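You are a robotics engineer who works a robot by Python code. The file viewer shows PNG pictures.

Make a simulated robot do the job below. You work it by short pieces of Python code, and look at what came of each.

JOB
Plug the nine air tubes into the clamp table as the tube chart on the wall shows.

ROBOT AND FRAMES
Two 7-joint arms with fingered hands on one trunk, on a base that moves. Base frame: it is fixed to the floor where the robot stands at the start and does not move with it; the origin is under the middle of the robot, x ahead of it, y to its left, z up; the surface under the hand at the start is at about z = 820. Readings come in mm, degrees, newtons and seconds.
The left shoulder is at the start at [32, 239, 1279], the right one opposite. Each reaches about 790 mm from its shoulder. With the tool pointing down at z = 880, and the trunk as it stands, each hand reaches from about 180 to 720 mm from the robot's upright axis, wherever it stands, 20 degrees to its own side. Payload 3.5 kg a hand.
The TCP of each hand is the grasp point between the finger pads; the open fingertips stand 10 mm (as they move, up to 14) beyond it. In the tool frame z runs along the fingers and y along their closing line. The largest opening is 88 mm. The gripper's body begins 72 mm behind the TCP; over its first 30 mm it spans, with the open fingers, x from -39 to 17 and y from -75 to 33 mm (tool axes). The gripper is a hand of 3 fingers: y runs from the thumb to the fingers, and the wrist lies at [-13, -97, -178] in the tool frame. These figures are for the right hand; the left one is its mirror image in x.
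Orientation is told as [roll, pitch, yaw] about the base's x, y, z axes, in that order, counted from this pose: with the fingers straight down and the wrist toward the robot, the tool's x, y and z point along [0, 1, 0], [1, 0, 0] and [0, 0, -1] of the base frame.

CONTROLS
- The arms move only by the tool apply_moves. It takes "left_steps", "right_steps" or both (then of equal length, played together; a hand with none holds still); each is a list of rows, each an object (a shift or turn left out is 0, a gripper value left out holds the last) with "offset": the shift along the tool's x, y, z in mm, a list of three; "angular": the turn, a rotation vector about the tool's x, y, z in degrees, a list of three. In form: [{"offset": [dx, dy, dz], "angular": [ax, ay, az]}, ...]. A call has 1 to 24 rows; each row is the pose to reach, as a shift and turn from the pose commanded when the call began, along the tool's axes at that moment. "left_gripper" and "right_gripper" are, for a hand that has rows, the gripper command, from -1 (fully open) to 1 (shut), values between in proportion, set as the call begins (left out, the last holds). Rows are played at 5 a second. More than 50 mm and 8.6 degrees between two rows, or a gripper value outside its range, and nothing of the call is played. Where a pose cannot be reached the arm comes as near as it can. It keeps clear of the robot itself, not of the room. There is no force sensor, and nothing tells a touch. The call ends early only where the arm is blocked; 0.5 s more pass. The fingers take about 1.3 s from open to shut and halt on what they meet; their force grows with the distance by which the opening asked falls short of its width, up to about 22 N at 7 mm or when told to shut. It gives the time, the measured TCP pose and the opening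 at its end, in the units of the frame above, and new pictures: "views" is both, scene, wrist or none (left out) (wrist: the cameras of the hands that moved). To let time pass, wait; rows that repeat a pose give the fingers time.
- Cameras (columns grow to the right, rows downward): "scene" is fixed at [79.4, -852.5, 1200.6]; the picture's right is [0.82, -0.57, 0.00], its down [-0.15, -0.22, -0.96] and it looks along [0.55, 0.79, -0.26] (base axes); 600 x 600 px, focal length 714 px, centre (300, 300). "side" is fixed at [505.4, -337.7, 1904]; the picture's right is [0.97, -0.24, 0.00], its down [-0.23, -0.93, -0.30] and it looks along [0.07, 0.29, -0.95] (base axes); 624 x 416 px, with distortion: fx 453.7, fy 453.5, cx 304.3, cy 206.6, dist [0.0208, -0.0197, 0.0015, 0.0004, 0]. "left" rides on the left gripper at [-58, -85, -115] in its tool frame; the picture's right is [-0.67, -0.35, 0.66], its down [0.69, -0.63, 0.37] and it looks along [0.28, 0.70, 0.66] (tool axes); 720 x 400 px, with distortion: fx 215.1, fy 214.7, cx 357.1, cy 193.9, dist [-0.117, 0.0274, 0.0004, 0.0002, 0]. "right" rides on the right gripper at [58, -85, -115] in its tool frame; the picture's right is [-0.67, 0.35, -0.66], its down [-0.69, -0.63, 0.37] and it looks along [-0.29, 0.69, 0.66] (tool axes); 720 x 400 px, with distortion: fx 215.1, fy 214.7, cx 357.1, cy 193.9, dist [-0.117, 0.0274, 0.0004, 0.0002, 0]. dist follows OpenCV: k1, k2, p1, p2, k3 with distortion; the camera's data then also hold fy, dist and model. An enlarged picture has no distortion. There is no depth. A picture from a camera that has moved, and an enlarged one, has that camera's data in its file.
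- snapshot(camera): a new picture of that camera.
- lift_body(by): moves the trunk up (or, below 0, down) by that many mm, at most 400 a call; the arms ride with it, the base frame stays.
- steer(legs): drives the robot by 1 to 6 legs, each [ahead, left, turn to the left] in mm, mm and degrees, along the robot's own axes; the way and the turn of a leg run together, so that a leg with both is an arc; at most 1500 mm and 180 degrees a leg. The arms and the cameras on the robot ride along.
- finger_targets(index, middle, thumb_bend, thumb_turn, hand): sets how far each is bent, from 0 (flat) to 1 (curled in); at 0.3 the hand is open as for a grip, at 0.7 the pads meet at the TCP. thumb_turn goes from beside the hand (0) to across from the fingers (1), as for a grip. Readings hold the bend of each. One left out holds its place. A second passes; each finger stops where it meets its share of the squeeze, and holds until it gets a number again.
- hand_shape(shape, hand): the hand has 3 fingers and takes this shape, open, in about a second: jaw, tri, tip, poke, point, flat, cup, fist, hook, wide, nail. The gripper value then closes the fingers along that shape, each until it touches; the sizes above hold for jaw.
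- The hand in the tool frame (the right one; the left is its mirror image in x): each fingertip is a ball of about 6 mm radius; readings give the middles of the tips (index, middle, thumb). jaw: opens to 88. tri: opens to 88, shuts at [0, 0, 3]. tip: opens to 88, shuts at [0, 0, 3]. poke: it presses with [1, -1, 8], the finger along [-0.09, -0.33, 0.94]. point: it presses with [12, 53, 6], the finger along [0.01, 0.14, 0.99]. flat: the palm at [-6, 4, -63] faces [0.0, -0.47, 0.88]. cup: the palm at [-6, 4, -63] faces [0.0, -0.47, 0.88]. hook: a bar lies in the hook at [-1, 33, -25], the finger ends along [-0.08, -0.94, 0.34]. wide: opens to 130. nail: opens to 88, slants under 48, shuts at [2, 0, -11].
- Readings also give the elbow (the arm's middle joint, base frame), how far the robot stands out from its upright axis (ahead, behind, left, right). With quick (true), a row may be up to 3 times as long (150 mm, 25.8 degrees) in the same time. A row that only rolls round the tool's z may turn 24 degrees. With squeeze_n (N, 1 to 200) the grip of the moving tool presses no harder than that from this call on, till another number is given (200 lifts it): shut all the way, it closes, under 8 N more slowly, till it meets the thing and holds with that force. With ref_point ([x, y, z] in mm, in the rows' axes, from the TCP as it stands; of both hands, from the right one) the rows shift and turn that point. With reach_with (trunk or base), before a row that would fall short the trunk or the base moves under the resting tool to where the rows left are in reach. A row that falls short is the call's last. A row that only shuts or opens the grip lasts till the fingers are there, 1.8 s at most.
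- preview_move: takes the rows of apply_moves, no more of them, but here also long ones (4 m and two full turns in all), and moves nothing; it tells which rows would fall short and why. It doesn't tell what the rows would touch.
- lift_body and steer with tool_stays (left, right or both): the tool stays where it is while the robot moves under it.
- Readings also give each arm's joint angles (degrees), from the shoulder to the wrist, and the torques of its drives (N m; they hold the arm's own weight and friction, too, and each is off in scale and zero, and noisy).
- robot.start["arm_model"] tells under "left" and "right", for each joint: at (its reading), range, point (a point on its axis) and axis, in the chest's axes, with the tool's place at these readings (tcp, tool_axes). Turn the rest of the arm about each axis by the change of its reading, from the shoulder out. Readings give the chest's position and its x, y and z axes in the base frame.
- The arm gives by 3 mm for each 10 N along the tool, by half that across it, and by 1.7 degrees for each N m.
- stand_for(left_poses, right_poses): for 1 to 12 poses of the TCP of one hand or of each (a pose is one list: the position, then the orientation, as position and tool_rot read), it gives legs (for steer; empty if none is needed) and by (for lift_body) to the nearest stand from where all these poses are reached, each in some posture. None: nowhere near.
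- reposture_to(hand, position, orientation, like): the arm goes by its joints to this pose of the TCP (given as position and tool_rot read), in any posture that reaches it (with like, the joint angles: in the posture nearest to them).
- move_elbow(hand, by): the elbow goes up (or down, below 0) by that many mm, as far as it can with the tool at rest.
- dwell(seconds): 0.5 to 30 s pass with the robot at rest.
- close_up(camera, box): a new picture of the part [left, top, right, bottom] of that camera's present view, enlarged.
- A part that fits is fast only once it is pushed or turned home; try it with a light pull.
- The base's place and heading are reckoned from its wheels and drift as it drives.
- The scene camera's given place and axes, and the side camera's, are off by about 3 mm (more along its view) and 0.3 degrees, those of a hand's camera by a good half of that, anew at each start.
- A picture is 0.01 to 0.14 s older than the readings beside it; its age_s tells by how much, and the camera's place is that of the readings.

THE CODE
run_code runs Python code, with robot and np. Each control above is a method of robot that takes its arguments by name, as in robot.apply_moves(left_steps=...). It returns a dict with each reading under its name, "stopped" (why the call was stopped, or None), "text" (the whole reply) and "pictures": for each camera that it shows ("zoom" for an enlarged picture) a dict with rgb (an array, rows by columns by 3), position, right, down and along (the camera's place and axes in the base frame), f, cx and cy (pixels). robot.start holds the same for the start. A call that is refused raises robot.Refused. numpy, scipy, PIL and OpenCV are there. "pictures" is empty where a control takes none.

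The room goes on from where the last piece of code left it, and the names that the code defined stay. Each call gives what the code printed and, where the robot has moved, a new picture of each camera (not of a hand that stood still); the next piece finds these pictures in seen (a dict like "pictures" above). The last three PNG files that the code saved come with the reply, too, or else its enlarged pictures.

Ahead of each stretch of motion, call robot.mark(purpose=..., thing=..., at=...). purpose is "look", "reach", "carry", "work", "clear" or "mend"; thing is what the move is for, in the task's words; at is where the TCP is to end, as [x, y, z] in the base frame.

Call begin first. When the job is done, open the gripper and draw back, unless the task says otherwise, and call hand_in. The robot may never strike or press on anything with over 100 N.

Request:
begin()

```text
The code runs in /workdir/runs/start0.
time_s: 0.0
left_position: [523.7, 202.8, 1088.3]
left_tool_rot: [0.0, 0.2, 0.1]
left_opening: 87.8
left_shape: jaw
left_bend: [0.3, 0.3, 0.3, 0.97]
left_fingertips: [[-4.5, 49.3, 2.0], [8.9, 50.2, 2.9], [-0.5, -50.4, 1.8]]
left_joint angles: [39.5, 3.0, 6.9, 107.9, 50.8, -136.9, 55.4]
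left_joint torques: [11.69, 1.9, 0.68, 2.92, -0.01, 0.18, 0.04]
left_elbow: [233.6, 234.1, 1053.5]
right_position: [419.1, -204.8, 1081.0]
right_tool_rot: [0.0, 0.2, 0.1]
right_opening: 87.9
right_shape: jaw
right_bend: [0.3, 0.3, 0.3, 0.97]
right_fingertips: [[5.1, 49.2, 1.8], [-8.7, 50.8, 2.4], [-0.8, -49.8, 1.7]]
right_joint angles: [28.2, -11.8, 10.2, 131.7, 54.8, -158.3, 57.4]
right_joint torques: [7.77, -0.98, -2.04, 2.05, 0.13, 0.2, 0.03]
right_elbow: [173.5, -171.5, 1019.6]
trunk travel left (down, up): [-350.0, 105.0]
robot x, y, heading: [-2.3, -4.1, -0.1]
stands out: [587.0, 230.0, 302.0, 310.0]
chest position: [-19.1, 1.9, 1275.7]
chest axes: [[0.9995, 0.0, -0.0329], [0.0, 1.0, -0.0002], [0.0329, 0.0002, 0.9995]]
at 0 s; pictures: scene, right, left, side
```

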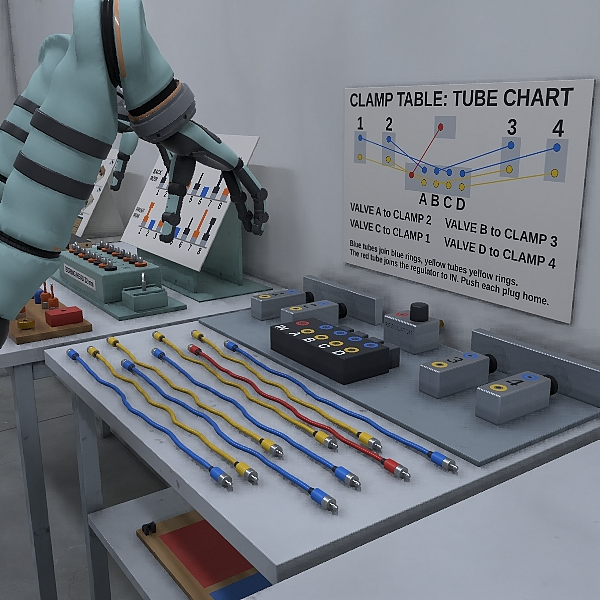

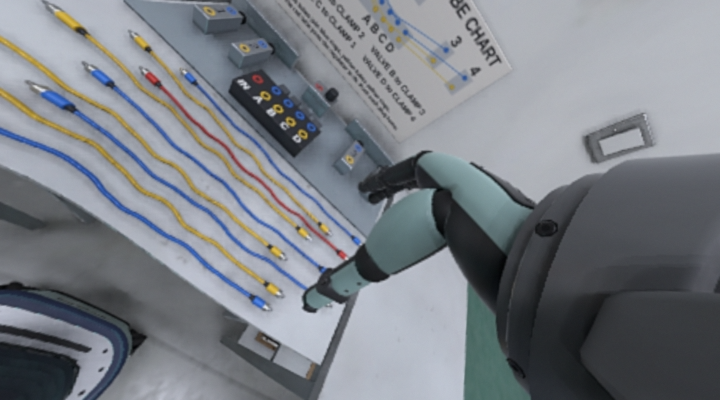

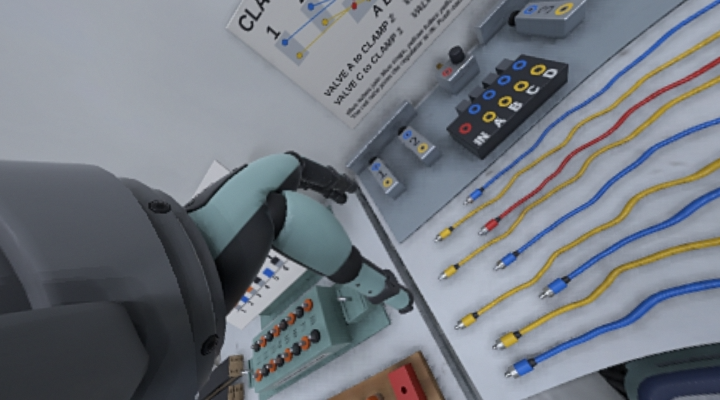

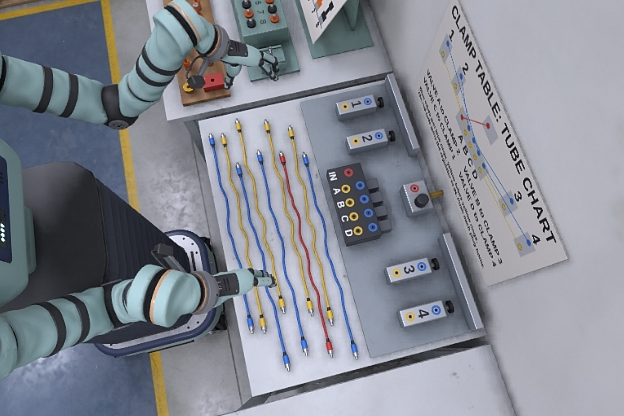

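```python
import numpy as np, cv2, json
from PIL import Image
print(robot.start.keys())
print(robot.start['text'])
print(robot.start['arm_model'])
for k,p in robot.start['pictures'].items():
    print(k,{a:(b if a!='rgb' else b.shape) for a,b in p.items()})
r=robot.close_up(camera='scene',box=[335,70,600,335])
Image.fromarray(r['pictures']['zoom']['rgb']).save('a.png')
print({a:(b if a!='rgb' else b.shape) for a,b in r['pictures']['zoom'].items()})
r=robot.close_up(camera='scene',box=[230,240,590,480])
Image.fromarray(r['pictures']['zoom']['rgb']).save('b.png')
r=robot.close_up(camera='side',box=[190,70,490,390])
Image.fromarray(r['pictures']['zoom']['rgb']).save('c.png')
```

```text
dict_keys(['stopped', 'text', 'time_s', 'left_position', 'left_tool_rot', 'left_opening', 'left_shape', 'left_bend', 'left_fingertips', 'left_joint angles', 'left_joint torques', 'left_elbow', 'right_position', 'right_tool_rot', 'right_opening', 'right_shape', 'right_bend', 'right_fingertips', 'right_joint angles', 'right_joint torques', 'right_elbow', 'trunk travel left (down, up)', 'robot x, y, heading', 'stands out', 'chest position', 'chest axes', 'pictures', 'arm_model'])
time_s: 0.0
left_position: [523.7, 202.8, 1088.3]
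left_tool_rot: [0.0, 0.2, 0.1]
left_opening: 87.8
left_shape: jaw
left_bend: [0.3, 0.3, 0.3, 0.97]
left_fingertips: [[-4.5, 49.3, 2.0], [8.9, 50.2, 2.9], [-0.5, -50.4, 1.8]]
left_joint angles: [39.5, 3.0, 6.9, 107.9, 50.8, -136.9, 55.4]
left_joint torques: [11.69, 1.9, 0.68, 2.92, -0.01, 0.18, 0.04]
left_elbow: [233.6, 234.1, 1053.5]
right_position: [419.1, -204.8, 1081.0]
right_tool_rot: [0.0, 0.2, 0.1]
right_opening: 87.9
right_shape: jaw
right_bend: [0.3, 0.3, 0.3, 0.97]
right_fingertips: [[5.1, 49.2, 1.8], [-8.7, 50.8, 2.4], [-0.8, -49.8, 1.7]]
right_joint angles: [28.2, -11.8, 10.2, 131.7, 54.8, -158.3, 57.4]
right_joint torques: [7.77, -0.98, -2.04, 2.05, 0.13, 0.2, 0.03]
right_elbow: [173.5, -171.5, 1019.6]
trunk travel left (down, up): [-350.0, 105.0]
robot x, y, heading: [-2.3, -4.1, -0.1]
stands out: [587.0, 230.0, 302.0, 310.0]
chest position: [-19.1, 1.9, 1275.7]
chest axes: [[0.9995, 0.0, -0.0329], [0.0, 1.0, -0.0002], [0.0329, 0.0002, 0.9995]]
{'left': {'at': [39.54, 3.04, 6.92, 107.92, 50.82, -136.85, 55.37], 'range': [[-66.0, 170.0], [-23.0, 147.0], [-147.0, 147.0], [2.0, 144.0], [-164.0, 164.0], [-164.0, 164.0], [-172.0, 172.0]], 'point': [[37.2, 172.8, 1.2], [49.9, 238.8, 5.6], [105.8, 237.7, -65.4], [258.9, 233.1, -213.1], [333.6, 226.5, -153.2], [441.4, 214.6, 8.1], [476.0, 214.7, -34.7]], 'axis': [[0.0006, -0.9553, -0.2957], [0.7698, -0.1882, 0.6099], [-0.619, 0.0125, 0.7853], [-0.0615, -0.9976, -0.0326], [-0.5545, 0.0614, -0.8299], [-0.8681, -0.4929, -0.0591], [-0.6287, -0.0009, 0.7777]], 'slides': [False, False, False, False, False, False, False], 'tcp': [544.3, 202.1, -166.3], 'tool_axes': [[-0.001, 1.0, 0.0003], [0.9994, 0.001, 0.0341], [0.034, 0.0004, -0.9994]]}, 'right': {'at': [28.21, -11.75, 10.21, 131.69, 54.85, -158.33, 57.41], 'range': [[-66.0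, 170.0], [-23.0, 147.0], [-147.0, 147.0], [2.0, 144.0], [-164.0, 164.0], [-164.0, 164.0], [-172.0, 172.0]], 'point': [[37.2, -173.2, 1.1], [46.6, -239.9, 3.4], [84.2, -218.7, -76.0], [198.0, -170.2, -249.1], [261.0, -182.4, -177.9], [338.9, -217.5, -3.3], [373.5, -217.5, -46.0]], 'axis': [[-0.0006, -0.9554, 0.2954], [-0.8803, -0.1396, -0.4535], [0.4156, 0.2345, -0.8788], [0.0694, -0.9716, -0.2264], [0.4008, -0.1807, 0.8982], [0.8819, -0.4663, 0.0695], [0.6285, 0.0001, -0.7778]], 'slides': [False, False, False, False, False, False, False], 'tcp': [441.8, -204.8, -177.7], 'tool_axes': [[-0.0001, 1.0, 0.0001], [0.9994, 0.0001, 0.0339], [0.0339, 0.0001, -0.9994]]}}
scene {'position': array([  79.4, -852.5, 1200.6]), 'right': array([ 0.8188, -0.5741,  0.    ]), 'down': array([-0.1513, -0.2157, -0.9647]), 'along': array([ 0.5538,  0.7899, -0.2635]), 'f': 713.8, 'cx': 300.0, 'cy': 300.0, 'age_s': 0.093, 'rgb': (600, 600, 3)}
right {'position': array([ 335.1, -146.3, 1195.7]), 'right': array([ 0.3493, -0.6701,  0.655 ]), 'down': array([-0.6291, -0.6858, -0.3662]), 'along': array([ 0.6945, -0.2841, -0.661 ]), 'f': 215.1, 'cx': 357.1, 'cy': 193.9, 'fy': 214.7, 'dist': array([-0.117 ,  0.0274,  0.0004,  0.0002,  0.    ]), 'model': 'radial', 'age_s': 0.077, 'rgb': (400, 720, 3)}
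left {'position': array([ 438.4,  144.7, 1203.6]), 'right': array([-0.3498, -0.6694, -0.6554]), 'down': array([-0.6301,  0.6858, -0.3642]), 'along': array([ 0.6933,  0.2856, -0.6616]), 'f': 215.1, 'cx': 357.1, 'cy': 193.9, 'fy': 214.7, 'dist': array([-0.117 ,  0.0274,  0.0004,  0.0002,  0.    ]), 'model': 'radial', 'age_s': 0.1, 'rgb': (400, 720, 3)}
side {'position': array([ 505.4, -337.7, 1904. ]), 'right': array([ 0.9706, -0.2407,  0.    ]), 'down': array([-0.2298, -0.9267, -0.2974]), 'along': array([ 0.0716,  0.2886, -0.9548]), 'f': 453.7, 'cx': 304.3, 'cy': 206.6, 'fy': 453.5, 'dist': array([ 0.0208, -0.0197,  0.0015,  0.0004,  0.    ]), 'model': 'radial', 'age_s': 0.099, 'rgb': (416, 624, 3)}
{'position': array([  79.4, -852.5, 1200.6]), 'right': array([ 0.8188, -0.5741,  0.    ]), 'down': array([-0.1513, -0.2157, -0.9647]), 'along': array([ 0.5538,  0.7899, -0.2635]), 'f': 1616.2, 'cx': -79.2, 'cy': 520.8, 'age_s': 0.093, 'rgb': (600, 600, 3)}
at 0 s; pictures: a.png, b.png, c.png
```

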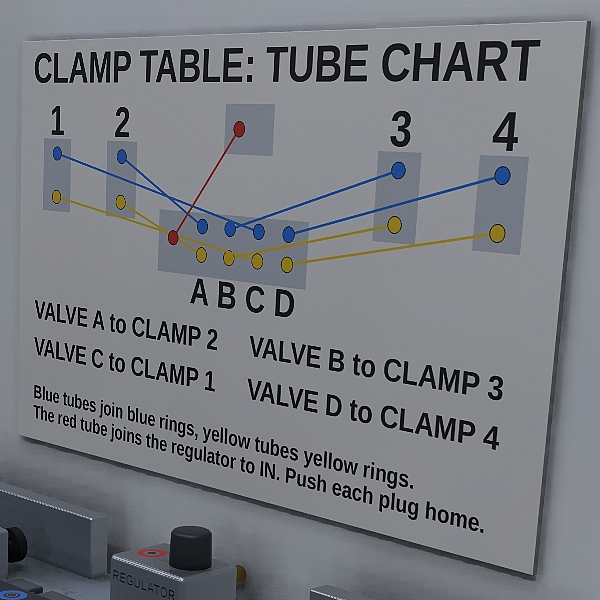

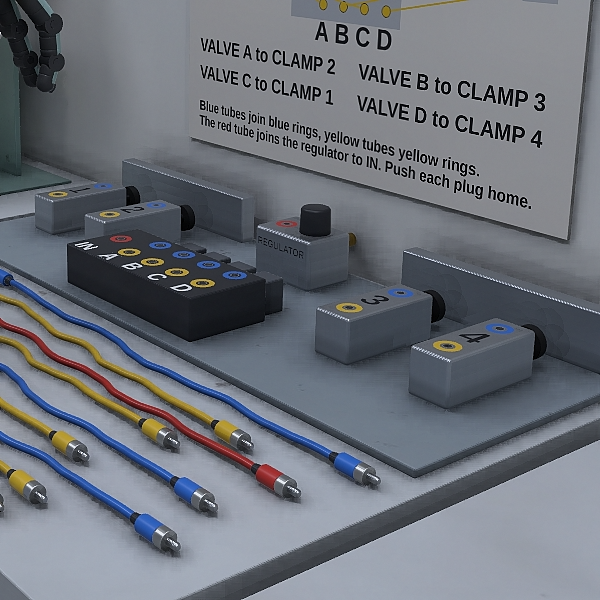

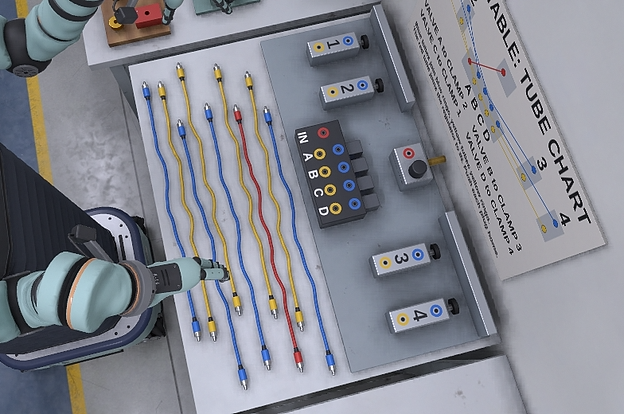

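```python
import pickle
Z={}
def zoom(cam,box,name=None):
    r=robot.close_up(camera=cam,box=[float(b) for b in box])
    p=r['pictures']['zoom']
    if name:
        Z[name]=p
        Image.fromarray(p['rgb']).save(name+'.png')
    return p
def ray(p,u,v):
    if 'dist' in p and p.get('dist') is not None:
        K=np.array([[p['f'],0,p['cx']],[0,p['fy'],p['cy']],[0,0,1.]])
        xy=cv2.undistortPointsIter(np.array([[[u,v]]],float),K,np.array(p['dist'],float),None,None,(cv2.TERM_CRITERIA_COUNT|cv2.TERM_CRITERIA_EPS,100,1e-9))[0,0]
    else:
        xy=((u-p['cx'])/p['f'],(v-p['cy'])/p.get('fy',p['f']))
    d=xy[0]*np.array(p['right'])+xy[1]*np.array(p['down'])+np.array(p['along'])
    return np.array(p['position'],float),d/np.linalg.norm(d)
def proj(p,X):
    X=np.atleast_2d(np.array(X,float))-p['position']
    x=X@p['right'];y=X@p['down'];z=X@p['along']
    x=x/z;y=y/z
    if 'dist' in p and p.get('dist') is not None:
        k1,k2,p1,p2,k3=p['dist'];r2=x*x+y*y;c=1+k1*r2+k2*r2*r2+k3*r2**3
        x,y=x*c+2*p1*x*y+p2*(r2+2*x*x),y*c+p1*(r2+2*y*y)+2*p2*x*y
    return np.squeeze(np.stack([p['f']*x+p['cx'],p.get('fy',p['f'])*y+p['cy']],-1))
def onz(p,u,v,z):
    o,d=ray(p,u,v);return o+d*(z-o[2])/d[2]
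def tri(*obs):
    A=np.zeros((3,3));b=np.zeros(3);R=[]
    for p,u,v in obs:
        o,d=ray(p,u,v);M=np.eye(3)-np.outer(d,d);A+=M;b+=M@o;R.append((o,M))
    X=np.linalg.solve(A,b)
    return X,[round(float(np.linalg.norm(M@(X-o))),2) for o,M in R]
np.set_printoptions(precision=1,suppress=True,linewidth=160)
S0=robot.start['pictures']
zoom('scene',[200,430,320,550],'s_plug1')
zoom('scene',[295,425,395,525],'s_plug2')
zoom('scene',[265,295,405,395],'s_valve')
```

```text
at 0 s; pictures: s_plug1.png, s_plug2.png, s_valve.png
```

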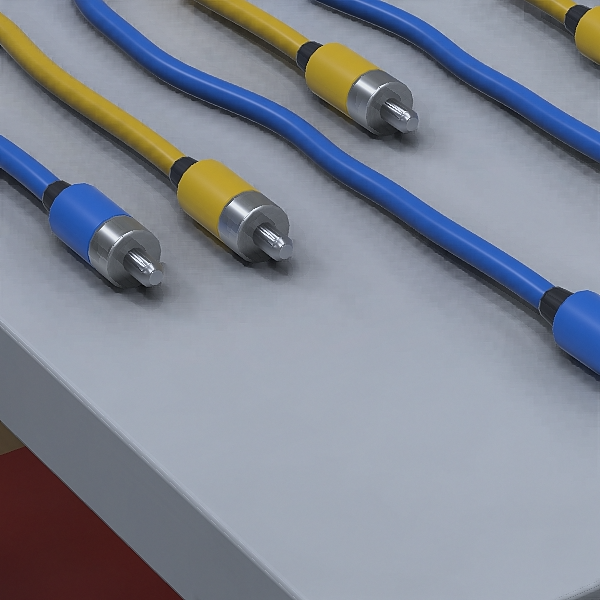

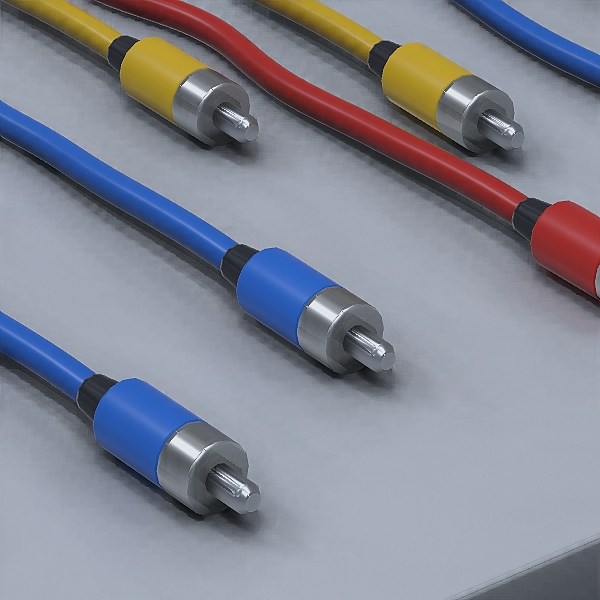

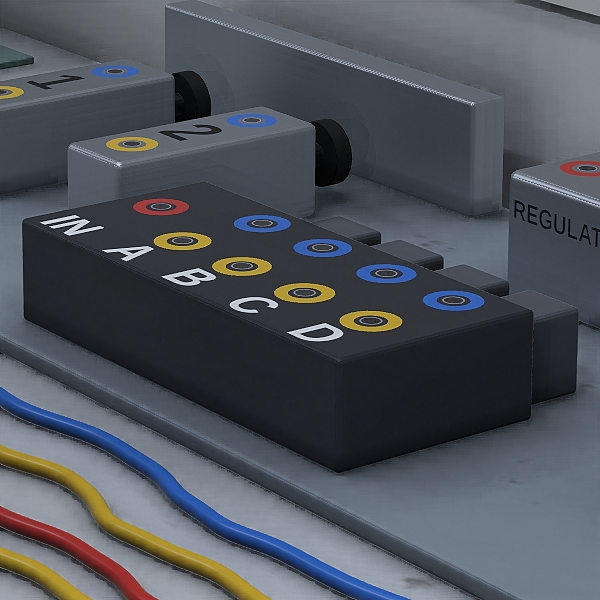

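```python
zoom('side',[310,155,460,255],'t_valve')
zoom('side',[195,110,325,196],'t_left')
zoom('side',[235,285,375,378],'t_right')
```

```text
at 0 s; pictures: t_valve.png, t_left.png, t_right.png
```

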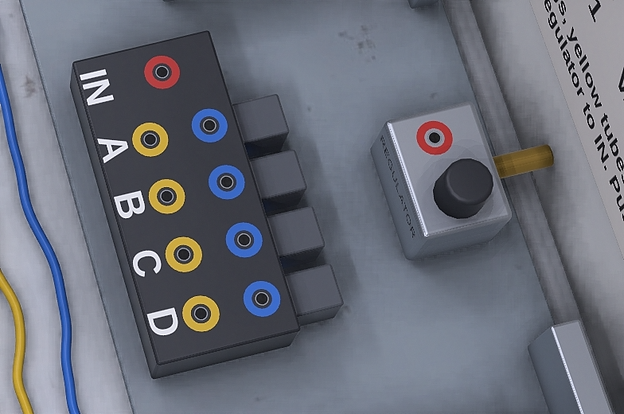

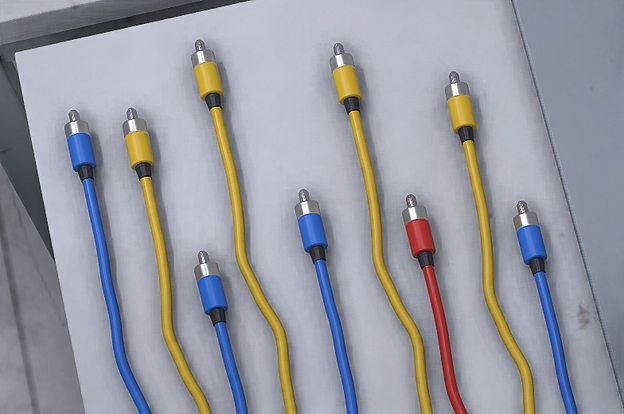

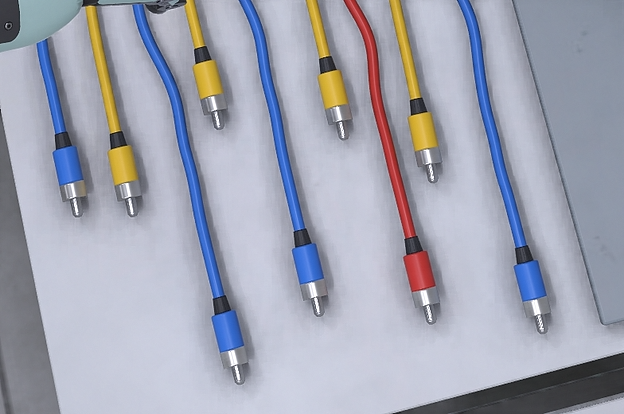

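```python
sc,sd=S0['scene'],S0['side']
v1=Z['s_valve'];v2=Z['t_valve']
obs={'IN':((161,207),(162,72)),'Ay':((182,240),(150,139)),'By':((241,266),(167,196)),'Cy':((304,293),(184,254)),'Dy':((371,321),(201,313)),
'Ab':((262,223),(210,125)),'Bb':((321,247),(227,182)),'Cb':((386,273),(244,240)),'Db':((454,300),(262,299)),'R':((585,168),(435,137))}
P0={}
for k,(a,b) in obs.items():
    X,e=tri((v1,*a),(v2,*b));P0[k]=X;print(k,X,e)
def s2(p,u,v):
    return (p,u,v)
zc={'1y':((266,297),(346,106)),'1b':((291,291),(367,101)),'2y':((296,313),(356,141)),'2b':((324,304),(378,135)),'3y':((440,365),(398,272)),'3b':((471,357),(421,266)),'4y':((498,387),(410,318)),'4b':((530,377),(435,311))}
for k,(a,b) in zc.items():
    X,e=tri((sc,*a),(sd,*b));P0[k]=X;print(k,X,e)
zoom('side',[325,80,425,165],'t_12')
zoom('side',[375,245,475,335],'t_34')
zoom('scene',[410,325,560,430],'s_34')
```

```text
IN [709.2  36.6 864.4] [1.2, 1.2]
Ay [690.8  -2.6 865.1] [1.26, 1.26]
By [690.8 -38.6 865. ] [1.58, 1.58]
Cy [690.8 -74.7 865.1] [1.68, 1.68]
Dy [ 690.7 -110.8  865.4] [1.6, 1.6]
Ab [727.3  -2.4 864.9] [1.53, 1.53]
Bb [726.7 -38.6 865.4] [1.92, 1.92]
Cb [726.5 -75.  865.6] [1.73, 1.73]
Db [ 726.5 -111.2  865.9] [1.79, 1.79]
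R [849.3 -43.7 875.3] [2.43, 2.43]
1y [753.3 216.2 861.6] [0.51, 0.51]
1b [808.8 215.7 864.7] [0.86, 0.86]
2y [752.5 117.7 854.8] [1.02, 1.02]
2b [810.2 116.5 862. ] [0.21, 0.21]
3y [ 751.8 -225.5  864.8] [3.03, 3.03]
3b [ 808.7 -226.2  864.5] [1.11, 1.11]
4y [ 745.3 -329.1  869.5] [3.54, 3.54]
4b [ 804.9 -328.8  868.9] [2.35, 2.35]
at 0 s; pictures: t_12.png, t_34.png, s_34.png
```

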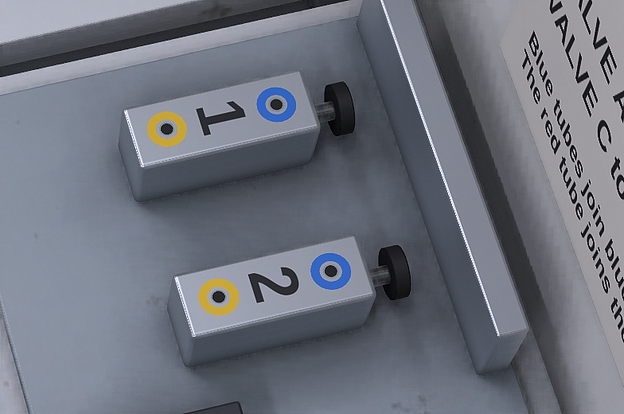

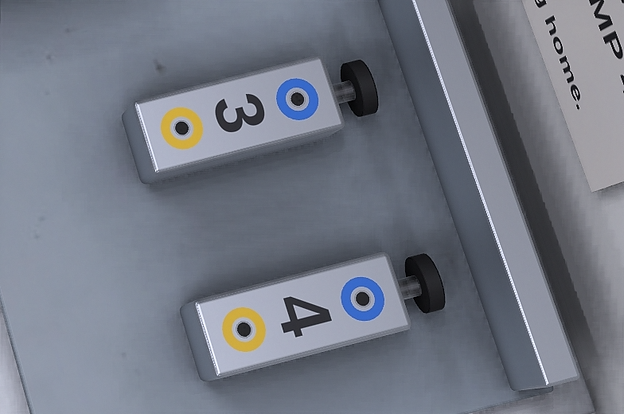

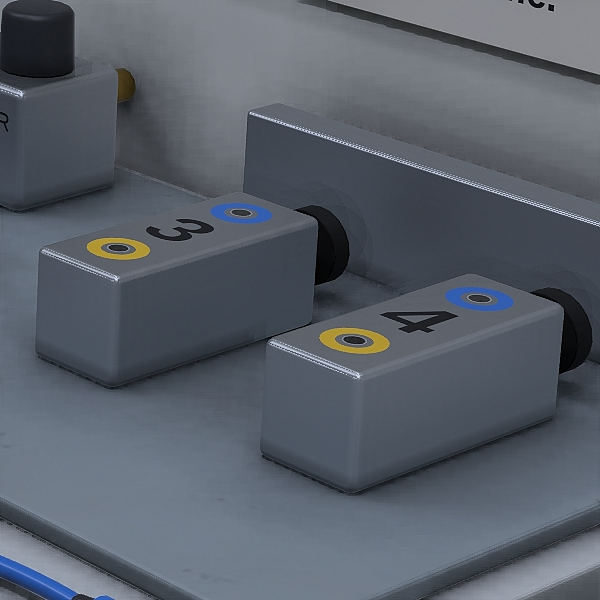

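```python
def colmask(rgb,c):
    a=rgb.astype(np.float32);R,G,B=a[...,0],a[...,1],a[...,2];s=R+G+B+1e-3
    if c=='y': return ((R+G)/2-B)/s
    if c=='b': return (B-R)/s
    if c=='r': return (R-(G+B)/2)/s
def colof(k): return 'r' if k in('IN','R') else k[-1]
def zoom_at(cam,X,ref=None,mag=6,name=None):
    p=ref if ref is not None else S0[cam]
    h,w=p['rgb'].shape[:2]
    u,v=proj(p,X)
    bw,bh=w/mag,h/mag
    l=min(max(u-bw/2,0),w-bw);t=min(max(v-bh/2,0),h-bh)
    return zoom(cam,[l,t,l+bw,t+bh],name)
def ring(p,X,c,Rr=11.0,dbg=False):
    # rectify to plane z=X[2], fit circle to the outer ring edge
    n=161;s=0.25
    X=np.array(X,float)
    for it in range(3):
        g=(np.arange(n)-n//2)*s
        gx,gy=np.meshgrid(g,g)
        pts=np.stack([X[0]+gx.ravel(),X[1]+gy.ravel(),np.full(gx.size,X[2])],1)
        uv=proj(p,pts).astype(np.float32)
        im=cv2.remap(p['rgb'],uv[:,0].reshape(n,n)-0.5,uv[:,1].reshape(n,n)-0.5,cv2.INTER_LINEAR)
        m=cv2.GaussianBlur(colmask(im,c),(0,0),1.0)
        hi=np.percentile(m,93);lo=np.percentile(m,30)
        b=(m>(hi+lo)/2).astype(np.uint8)
        cs,_=cv2.findContours(b,cv2.RETR_EXTERNAL,cv2.CHAIN_APPROX_NONE)
        if not cs: return None
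        cc=max(cs,key=cv2.contourArea)[:,0,:].astype(float)
        if len(cc)<20: return None
        (cx,cy),(a1,a2),ang=cv2.fitEllipse(cc.astype(np.float32))
        X=X+np.array([(cx-n//2)*s,(cy-n//2)*s,0])
    return X,proj(p,X),(a1*s,a2*s),im
OB=[]
tiles=[]
for k in P0:
    row=[]
    for cam in ['side','scene','left','right']:
        X=P0[k].copy(); X[2]=865 if k!='R' else 875
        p=zoom_at(cam,X)
        try: o=ring(p,X,colof(k))
        except Exception as e: o=None
        if o is None: row.append(np.zeros((161,161,3),np.uint8));print(k,cam,None);continue
        print(k,cam,o[0],np.round(o[2],1))
        OB.append((k,cam,{a:b for a,b in p.items() if a!='rgb'},o[1],o[2]))
        row.append(o[3])
    tiles.append(np.vstack(row))
Image.fromarray(np.vstack([np.hstack(tiles[:9]),np.hstack(tiles[9:])])).save('a.png')
```

```text
IN side [710.   35.5 865. ] [21.1 21.1]
IN scene [707.4  36.  865. ] [20.7 21.7]
IN left [707.2  37.1 865. ] [21.1 21.4]
IN right [710.9  38.1 865. ] [21.4 21.9]
Ay side [691.9  -3.6 865. ] [21.4 21.5]
Ay scene [689.6  -2.5 865. ] [21.  22.3]
Ay left [689.1  -2.1 865. ] [21.2 21.7]
Ay right [692.4  -1.1 865. ] [21.6 22.4]
By side [691.8 -39.7 865. ] [21.4 21.5]
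By scene [689.8 -37.9 865. ] [20.9 22.3]
By left [688.6 -38.2 865. ] [21.2 21.8]
By right [692.3 -37.6 865. ] [21.6 22.4]
Cy side [691.8 -75.8 865. ] [21.4 21.5]
Cy scene [690.  -73.4 865. ] [21.  22.2]
Cy left [688.4 -74.3 865. ] [21.2 21.8]
Cy right [692.1 -74.  865. ] [21.7 22.2]
Dy side [ 691.8 -112.   865. ] [21.4 21.5]
Dy scene [ 690.3 -108.8  865. ] [20.9 22.2]
Dy left [ 688.1 -110.4  865. ] [21.1 21.8]
Dy right [ 691.8 -110.3  865. ] [21.7 22.2]
Ab side [728.1  -3.5 865. ] [21.3 21.4]
Ab scene [725.7  -2.2 865. ] [20.9 22.1]
Ab left [725.2  -2.2 865. ] [21.3 21.8]
Ab right [728.7  -1.3 865. ] [21.6 22.3]
Bb side [728.  -39.7 865. ] [21.3 21.4]
Bb scene [725.9 -37.7 865. ] [20.9 22.1]
Bb left [724.9 -38.5 865. ] [21.2 21.8]
Bb right [728.6 -37.8 865. ] [21.6 22.3]
Cb side [728.  -75.9 865. ] [21.3 21.4]
Cb scene [726.1 -73.1 865. ] [20.9 22.1]
Cb left [724.7 -74.7 865. ] [21.2 21.8]
Cb right [728.4 -74.1 865. ] [21.6 22.3]
Db side [ 728. -112.  865.] [21.3 21.4]
Db scene [ 726.3 -108.6  865. ] [20.9 22. ]
Db left [ 724.4 -110.8  865. ] [21.2 21.8]
Db right [ 728.2 -110.5  865. ] [21.6 22.3]
R side [850.8 -45.7 875. ] [20.5 20.5]
R scene [848.2 -42.7 875. ] [20.3 20.7]
R left [847.6 -45.4 875. ] [20.5 20.7]
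R right [851.8 -44.4 875. ] [20.6 20.7]
1y side [750.2 213.2 865. ] [20.6 20.7]
1y scene [746.2 209.8 865. ] [20.6 21.6]
1y left [749.1 214.8 865. ] [20.7 20.8]
1y right [752.1 216.6 865. ] [20.9 21.1]
1b side [810.5 213.3 865. ] [20.5 20.7]
1b scene [806.2 210.4 865. ] [20.5 21. ]
1b left [809.6 214.5 865. ] [20.6 20.8]
1b right [812.4 216.1 865. ] [20.8 20.9]
2y side [750.2 112.8 865. ] [20.5 20.6]
2y scene [746.9 111.9 865. ] [20.5 21.1]
2y left [748.2 114.1 865. ] [20.7 20.8]
2y right [751.1 115.5 865. ] [20.9 21.1]
2b side [810.5 113.  865. ] [20.6 20.6]
2b scene [806.9 112.4 865. ] [20.4 20.9]
2b left [808.8 113.9 865. ] [20.7 20.8]
2b right [811.9 115.1 865. ] [20.9 21. ]
3y side [ 750.2 -228.5  865. ] [20.6 20.6]
3y scene [ 749.2 -223.   865. ] [20.5 20.9]
3y left [ 745.6 -227.3  865. ] [20.6 20.7]
3y right [ 749.8 -227.8  865. ] [20.9 21. ]
3b side [ 810.5 -228.6  865. ] [20.6 20.7]
3b scene [ 809.5 -222.7  865. ] [20.5 20.9]
3b left [ 805.8 -227.7  865. ] [20.7 20.7]
3b right [ 810.2 -228.1  865. ] [20.9 20.9]
4y side [ 750.2 -329.1  865. ] [20.6 20.6]
4y scene [ 749.9 -322.1  865. ] [20.5 20.9]
4y left None
4y right [ 741.6 -325.   865. ] [19.5 46.2]
4b side [ 810.6 -329.   865. ] [20.6 20.7]
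4b scene [ 810.3 -321.8  865. ] [20.5 20.9]
4b left None
4b right [ 798.6 -346.9  865. ] [13.2 27.3]
at 0 s; pictures: a.png
```

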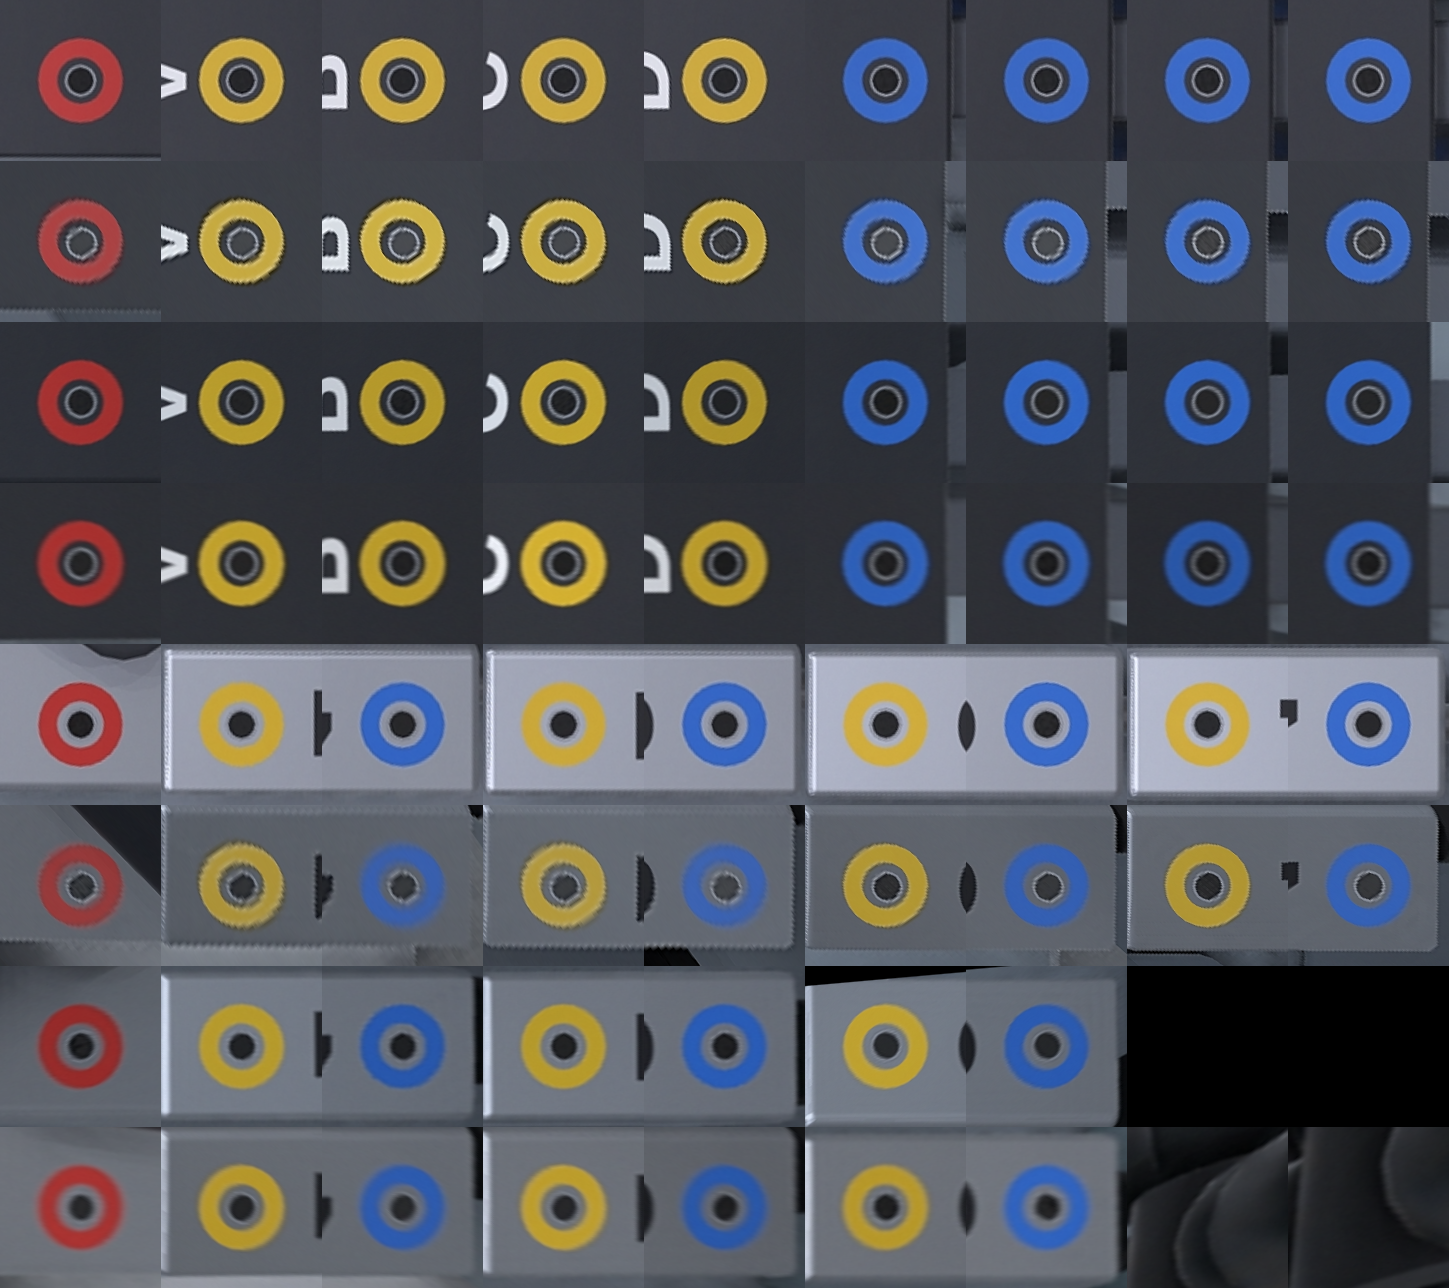

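```python
import time
from scipy.optimize import least_squares
from scipy.spatial.transform import Rotation as Ro
OBg=[o for o in OB if not(o[0] in('4y','4b') and o[1] in('left','right'))]
def corr(p,d):
    # d: rotvec(deg, camera axes), shift(mm, camera axes)
    q=dict(p);M=np.stack([p['right'],p['down'],p['along']],1).astype(float)
    U,_,Vt=np.linalg.svd(M);M=U@Vt
    M2=M@Ro.from_rotvec(np.radians(d[:3])).as_matrix()
    q['right'],q['down'],q['along']=M2.T
    q['position']=np.array(p['position'],float)+M@d[3:]
    return q
cams=['side','scene','left','right']
def layout(q):
    x0,y0,z0,xc,y2,y3,zc,xr,yr,zr,xi,yi,yaw=q
    L={}
    for i,c in enumerate('ABCD'):
        L[c+'y']=[0,-36*i,0];L[c+'b']=[36,-36*i,0]
    L['IN']=[xi,yi,0];L['R']=[xr,yr,zr]
    for n,y in (('1',y2+100),('2',y2),('3',y3),('4',y3-100)):
        L[n+'y']=[xc,y,zc];L[n+'b']=[xc+60,y,zc]
    Rz=Ro.from_euler('z',yaw,degrees=True).as_matrix()
    return {k:Rz@np.array(v,float)+[x0,y0,z0] for k,v in L.items()}
q0=np.array([691,-3,865,58,116,-224,0,158,-42,10,18,39,0.])
def res(v):
    L=layout(v[:13]);r=[]
    for k,cam,p,uv,_ in OBg:
        d=v[13+6*cams.index(cam):19+6*cams.index(cam)]
        r+=list((proj(corr(p,d),L[k])-uv)/0.3)
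    for i,cam in enumerate(cams):
        d=v[13+6*i:19+6*i];s=1 if i<2 else 0.6
        r+=list(d[:3]/(0.2*s))+list(d[3:]/(np.array([2,2,3.])*s))
    return np.array(r)
sol=least_squares(res,np.r_[q0,np.zeros(24)])
np.set_printoptions(precision=2)
print(sol.x[:13]);print(sol.x[13:].reshape(4,6));print(np.sqrt(np.mean(sol.fun[:-24]**2))*0.3)
cov=np.linalg.inv(sol.jac.T@sol.jac);print(np.sqrt(np.diag(cov))[:13])
PORT=layout(sol.x[:13]);CC={c:sol.x[13+6*i:19+6*i] for i,c in enumerate(cams)}
for k in PORT:print(k,PORT[k])
zoom('scene',[140,100,290,260],'a')
zoom('scene',[370,280,470,380],'b')
zoom('right',[280,130,560,330],'c')
```

```text
[ 688.95   -1.61  867.5    57.98  115.94 -223.98    0.02  157.98  -42.01   10.03   17.99   38.98   -0.21]
[[ 0.07 -0.17  0.23  0.1  -1.24  2.59]
 [ 0.08  0.03  0.32 -1.43 -1.25 -7.21]
 [-0.09  0.04 -0.16 -0.45 -1.27  0.49]
 [ 0.12  0.   -0.03 -1.15  0.23  0.85]]
0.12803790365384385
[0.95 0.86 0.91 0.06 0.09 0.08 0.06 0.11 0.08 0.12 0.07 0.07 0.06]
Ay [688.95  -1.61 867.5 ]
Ab [724.95  -1.74 867.5 ]
By [688.82 -37.61 867.5 ]
Bb [724.82 -37.74 867.5 ]
Cy [688.69 -73.61 867.5 ]
Cb [724.69 -73.74 867.5 ]
Dy [ 688.56 -109.61  867.5 ]
Db [ 724.56 -109.74  867.5 ]
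IN [707.08  37.31 867.5 ]
R [846.78 -44.18 877.54]
1y [747.7  214.12 867.53]
1b [807.7  213.91 867.53]
2y [747.34 114.12 867.53]
2b [807.34 113.91 867.53]
3y [ 746.12 -225.8   867.53]
3b [ 806.12 -226.02  867.53]
4y [ 745.76 -325.8   867.53]
4b [ 805.76 -326.02  867.53]
at 0 s; pictures: a.png, b.png, c.png
```

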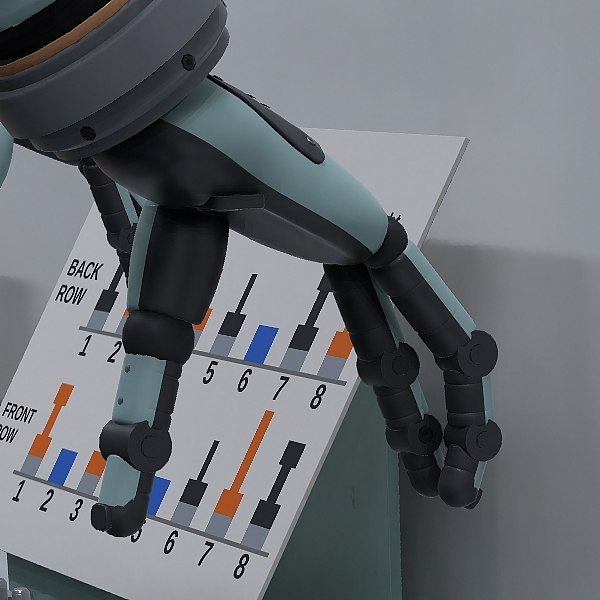

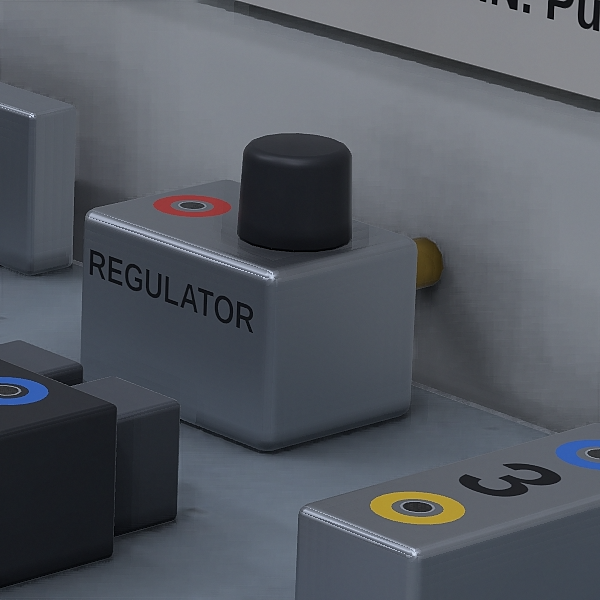

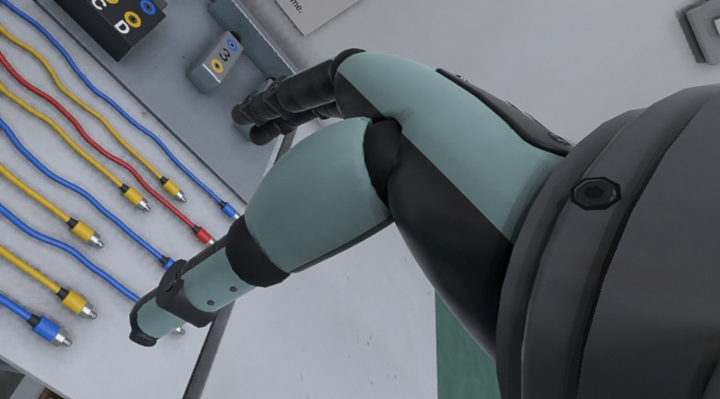

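```python
def cz(cam,box,name=None):
    p=corr(zoom(cam,box,name),CC[cam]);
    if name: Z[name]=p
    return p
def cz_at(cam,X,ref=None,mag=6,name=None):
    p=corr(zoom_at(cam,X,ref,mag,name),CC[cam])
    if name: Z[name]=p
    return p
def rect(p,c,size,s,z=None):
    # top-down rectified view: image up=+x, image left=+y
    nx=int(size[0]/s);ny=int(size[1]/s)
    gx=c[0]-(np.arange(nx)-nx/2+.5)*s;gy=c[1]-(np.arange(ny)-ny/2+.5)*s
    GY,GX=np.meshgrid(gy,gx)
    uv=proj(p,np.stack([GX.ravel(),GY.ravel(),np.full(GX.size,c[2])],1)).astype(np.float32)
    return cv2.remap(p['rgb'],uv[:,0].reshape(nx,ny)-0.5,uv[:,1].reshape(nx,ny)-0.5,cv2.INTER_LINEAR)
tr=corr(Z['t_right'],CC['side']);tl=corr(Z['t_left'],CC['side']);sp2=corr(Z['s_plug2'],CC['scene']);sp1=corr(Z['s_plug1'],CC['scene'])
print(tri((tr,240,383),(sp2,253,502)),tri((tr,320,316),(sp2,389,359)),tri((tr,79,216),(sp1,156,277)),tri((tr,133,215),(sp1,285,251)),tri((tr,344,139),(sp2,252,132)))
def grid(im,c,size,s,step=10):
    im=im.copy();nx,ny=im.shape[:2]
    for x in np.arange(np.ceil((c[0]-size[0]/2)/step)*step,c[0]+size[0]/2,step):
        r=int(round((c[0]-x)/s+nx/2));cv2.line(im,(0,r),(8,r),(255,0,255),1);cv2.putText(im,'%d'%x,(10,r+4),0,0.4,(255,0,255),1)
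    for y in np.arange(np.ceil((c[1]-size[1]/2)/step)*step,c[1]+size[1]/2,step):
        r=int(round((c[1]-y)/s+ny/2));cv2.line(im,(r,0),(r,8),(255,0,255),1);cv2.putText(im,'%d'%y,(r-14,20),0,0.4,(255,0,255),1)
    return im
X=tri((tr,240,383),(sp2,253,502))[0]
p=cz_at('side',X+[0,20,0])
c=X+[0,22,0]
Image.fromarray(grid(rect(p,c,(40,80),0.08),c,(40,80),0.08,5)).save('a.png')
p=cz('side',[180,85,400,390]) 
c=np.array([500,-80,X[2]])
Image.fromarray(grid(rect(p,c,(480,720),0.6),c,(480,720),0.6,40)).save('b.png')
```

```text
(array([ 457.2 , -372.26,  825.75]), [0.29, 0.29]) (array([ 503.69, -351.02,  826.26]), [0.11, 0.11]) (array([ 395.78, -273.68,  825.68]), [0.03, 0.03]) (array([ 422.91, -280.07,  825.69]), [0.19, 0.19]) (array([ 537.19, -269.75,  825.86]), [0.24, 0.24])
at 0 s; pictures: a.png, b.png
```

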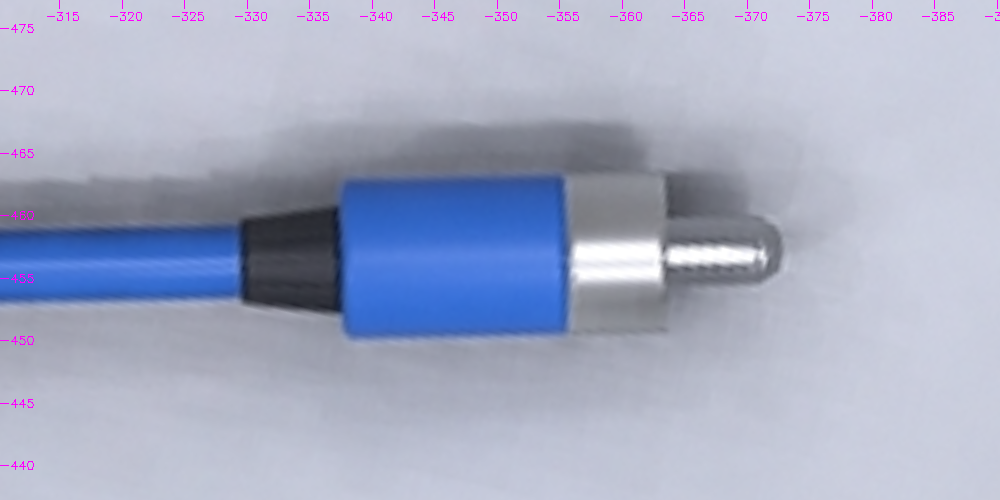

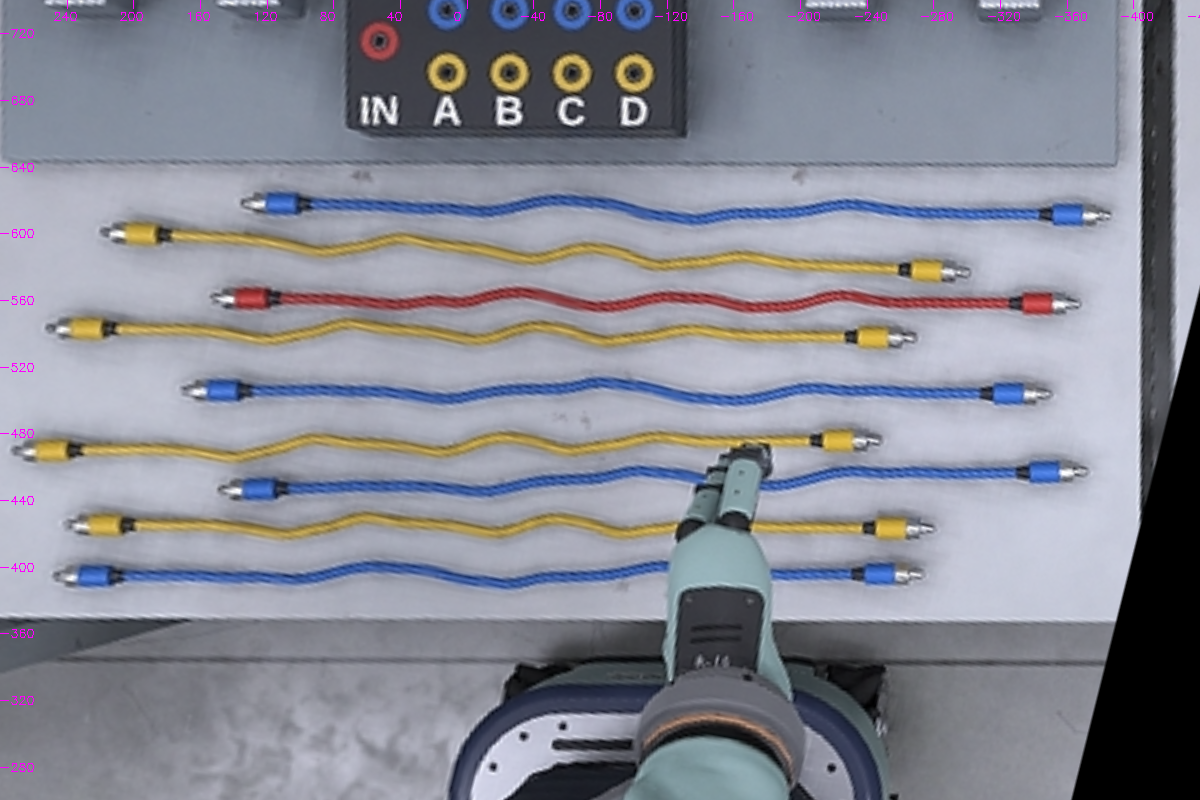

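```python
R0=np.array([[0,1,0],[1,0,0],[0,0,-1.]])
def Rof(rpy): return Ro.from_euler('xyz',rpy,degrees=True).as_matrix()@R0
def rpyof(R): return Ro.from_matrix(R@R0.T).as_euler('xyz',degrees=True)
al=20
def insL(k,psi,dz=13): return [float(a) for a in list(PORT[k]+[0,0,dz])+[al-90,0,psi]]
def insR(k,psi,dz=13): return [float(a) for a in list(PORT[k]+[0,0,dz])+[90-al,0,-psi]]
def pkL(x,y): return [x,y,829,al,0,0]
def pkR(x,y): return [x,y,829,-al,0,0]
tests={'red':([pkL(561,132),insL('R',50)],[pkR(558,-346),insR('IN',60)]),
'A2':([pkL(618,114),insL('2b',50)],[pkR(611,-364),insR('Ab',70)]),
'C1':([pkL(506,149),insL('1b',50)],[pkR(504,-329),insR('Cb',70)]),
'B3':([pkL(447,127),insL('Bb',80)],[pkR(457,-350),insR('3b',50)]),
'D4':([pkL(395,226),insL('Db',80)],[pkR(396,-252),insR('4b',50)])}
for k,(l,r) in tests.items():
    o=robot.stand_for(left_poses=l,right_poses=r);print(k,o['text'])
o=robot.stand_for(left_poses=sum([t[0] for t in tests.values()],[]),right_poses=sum([t[1] for t in tests.values()],[]));print(o)
zoom('scene',[0,330,300,600],'a')
zoom('side',[0,110,300,400],'b')
zoom('right',[0,180,400,400],'c')
```

```text
red legs: [[75.0, -75.0, 0.0]]
by: -300.0
A2 legs: [[75.0, 0.0, 0.0]]
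by: -200.0
C1 legs: []
by: -300.0
B3 legs: [[0.0, -75.0, 0.0]]
by: -300.0
D4 legs: [[0.0, -225.0, 0.0]]
by: -300.0
{'stopped': None, 'text': 'legs: None\nby: None', 'legs': None, 'by': None, 'pictures': {}}
at 0 s; pictures: scene, side, a.png, b.png, c.png
```

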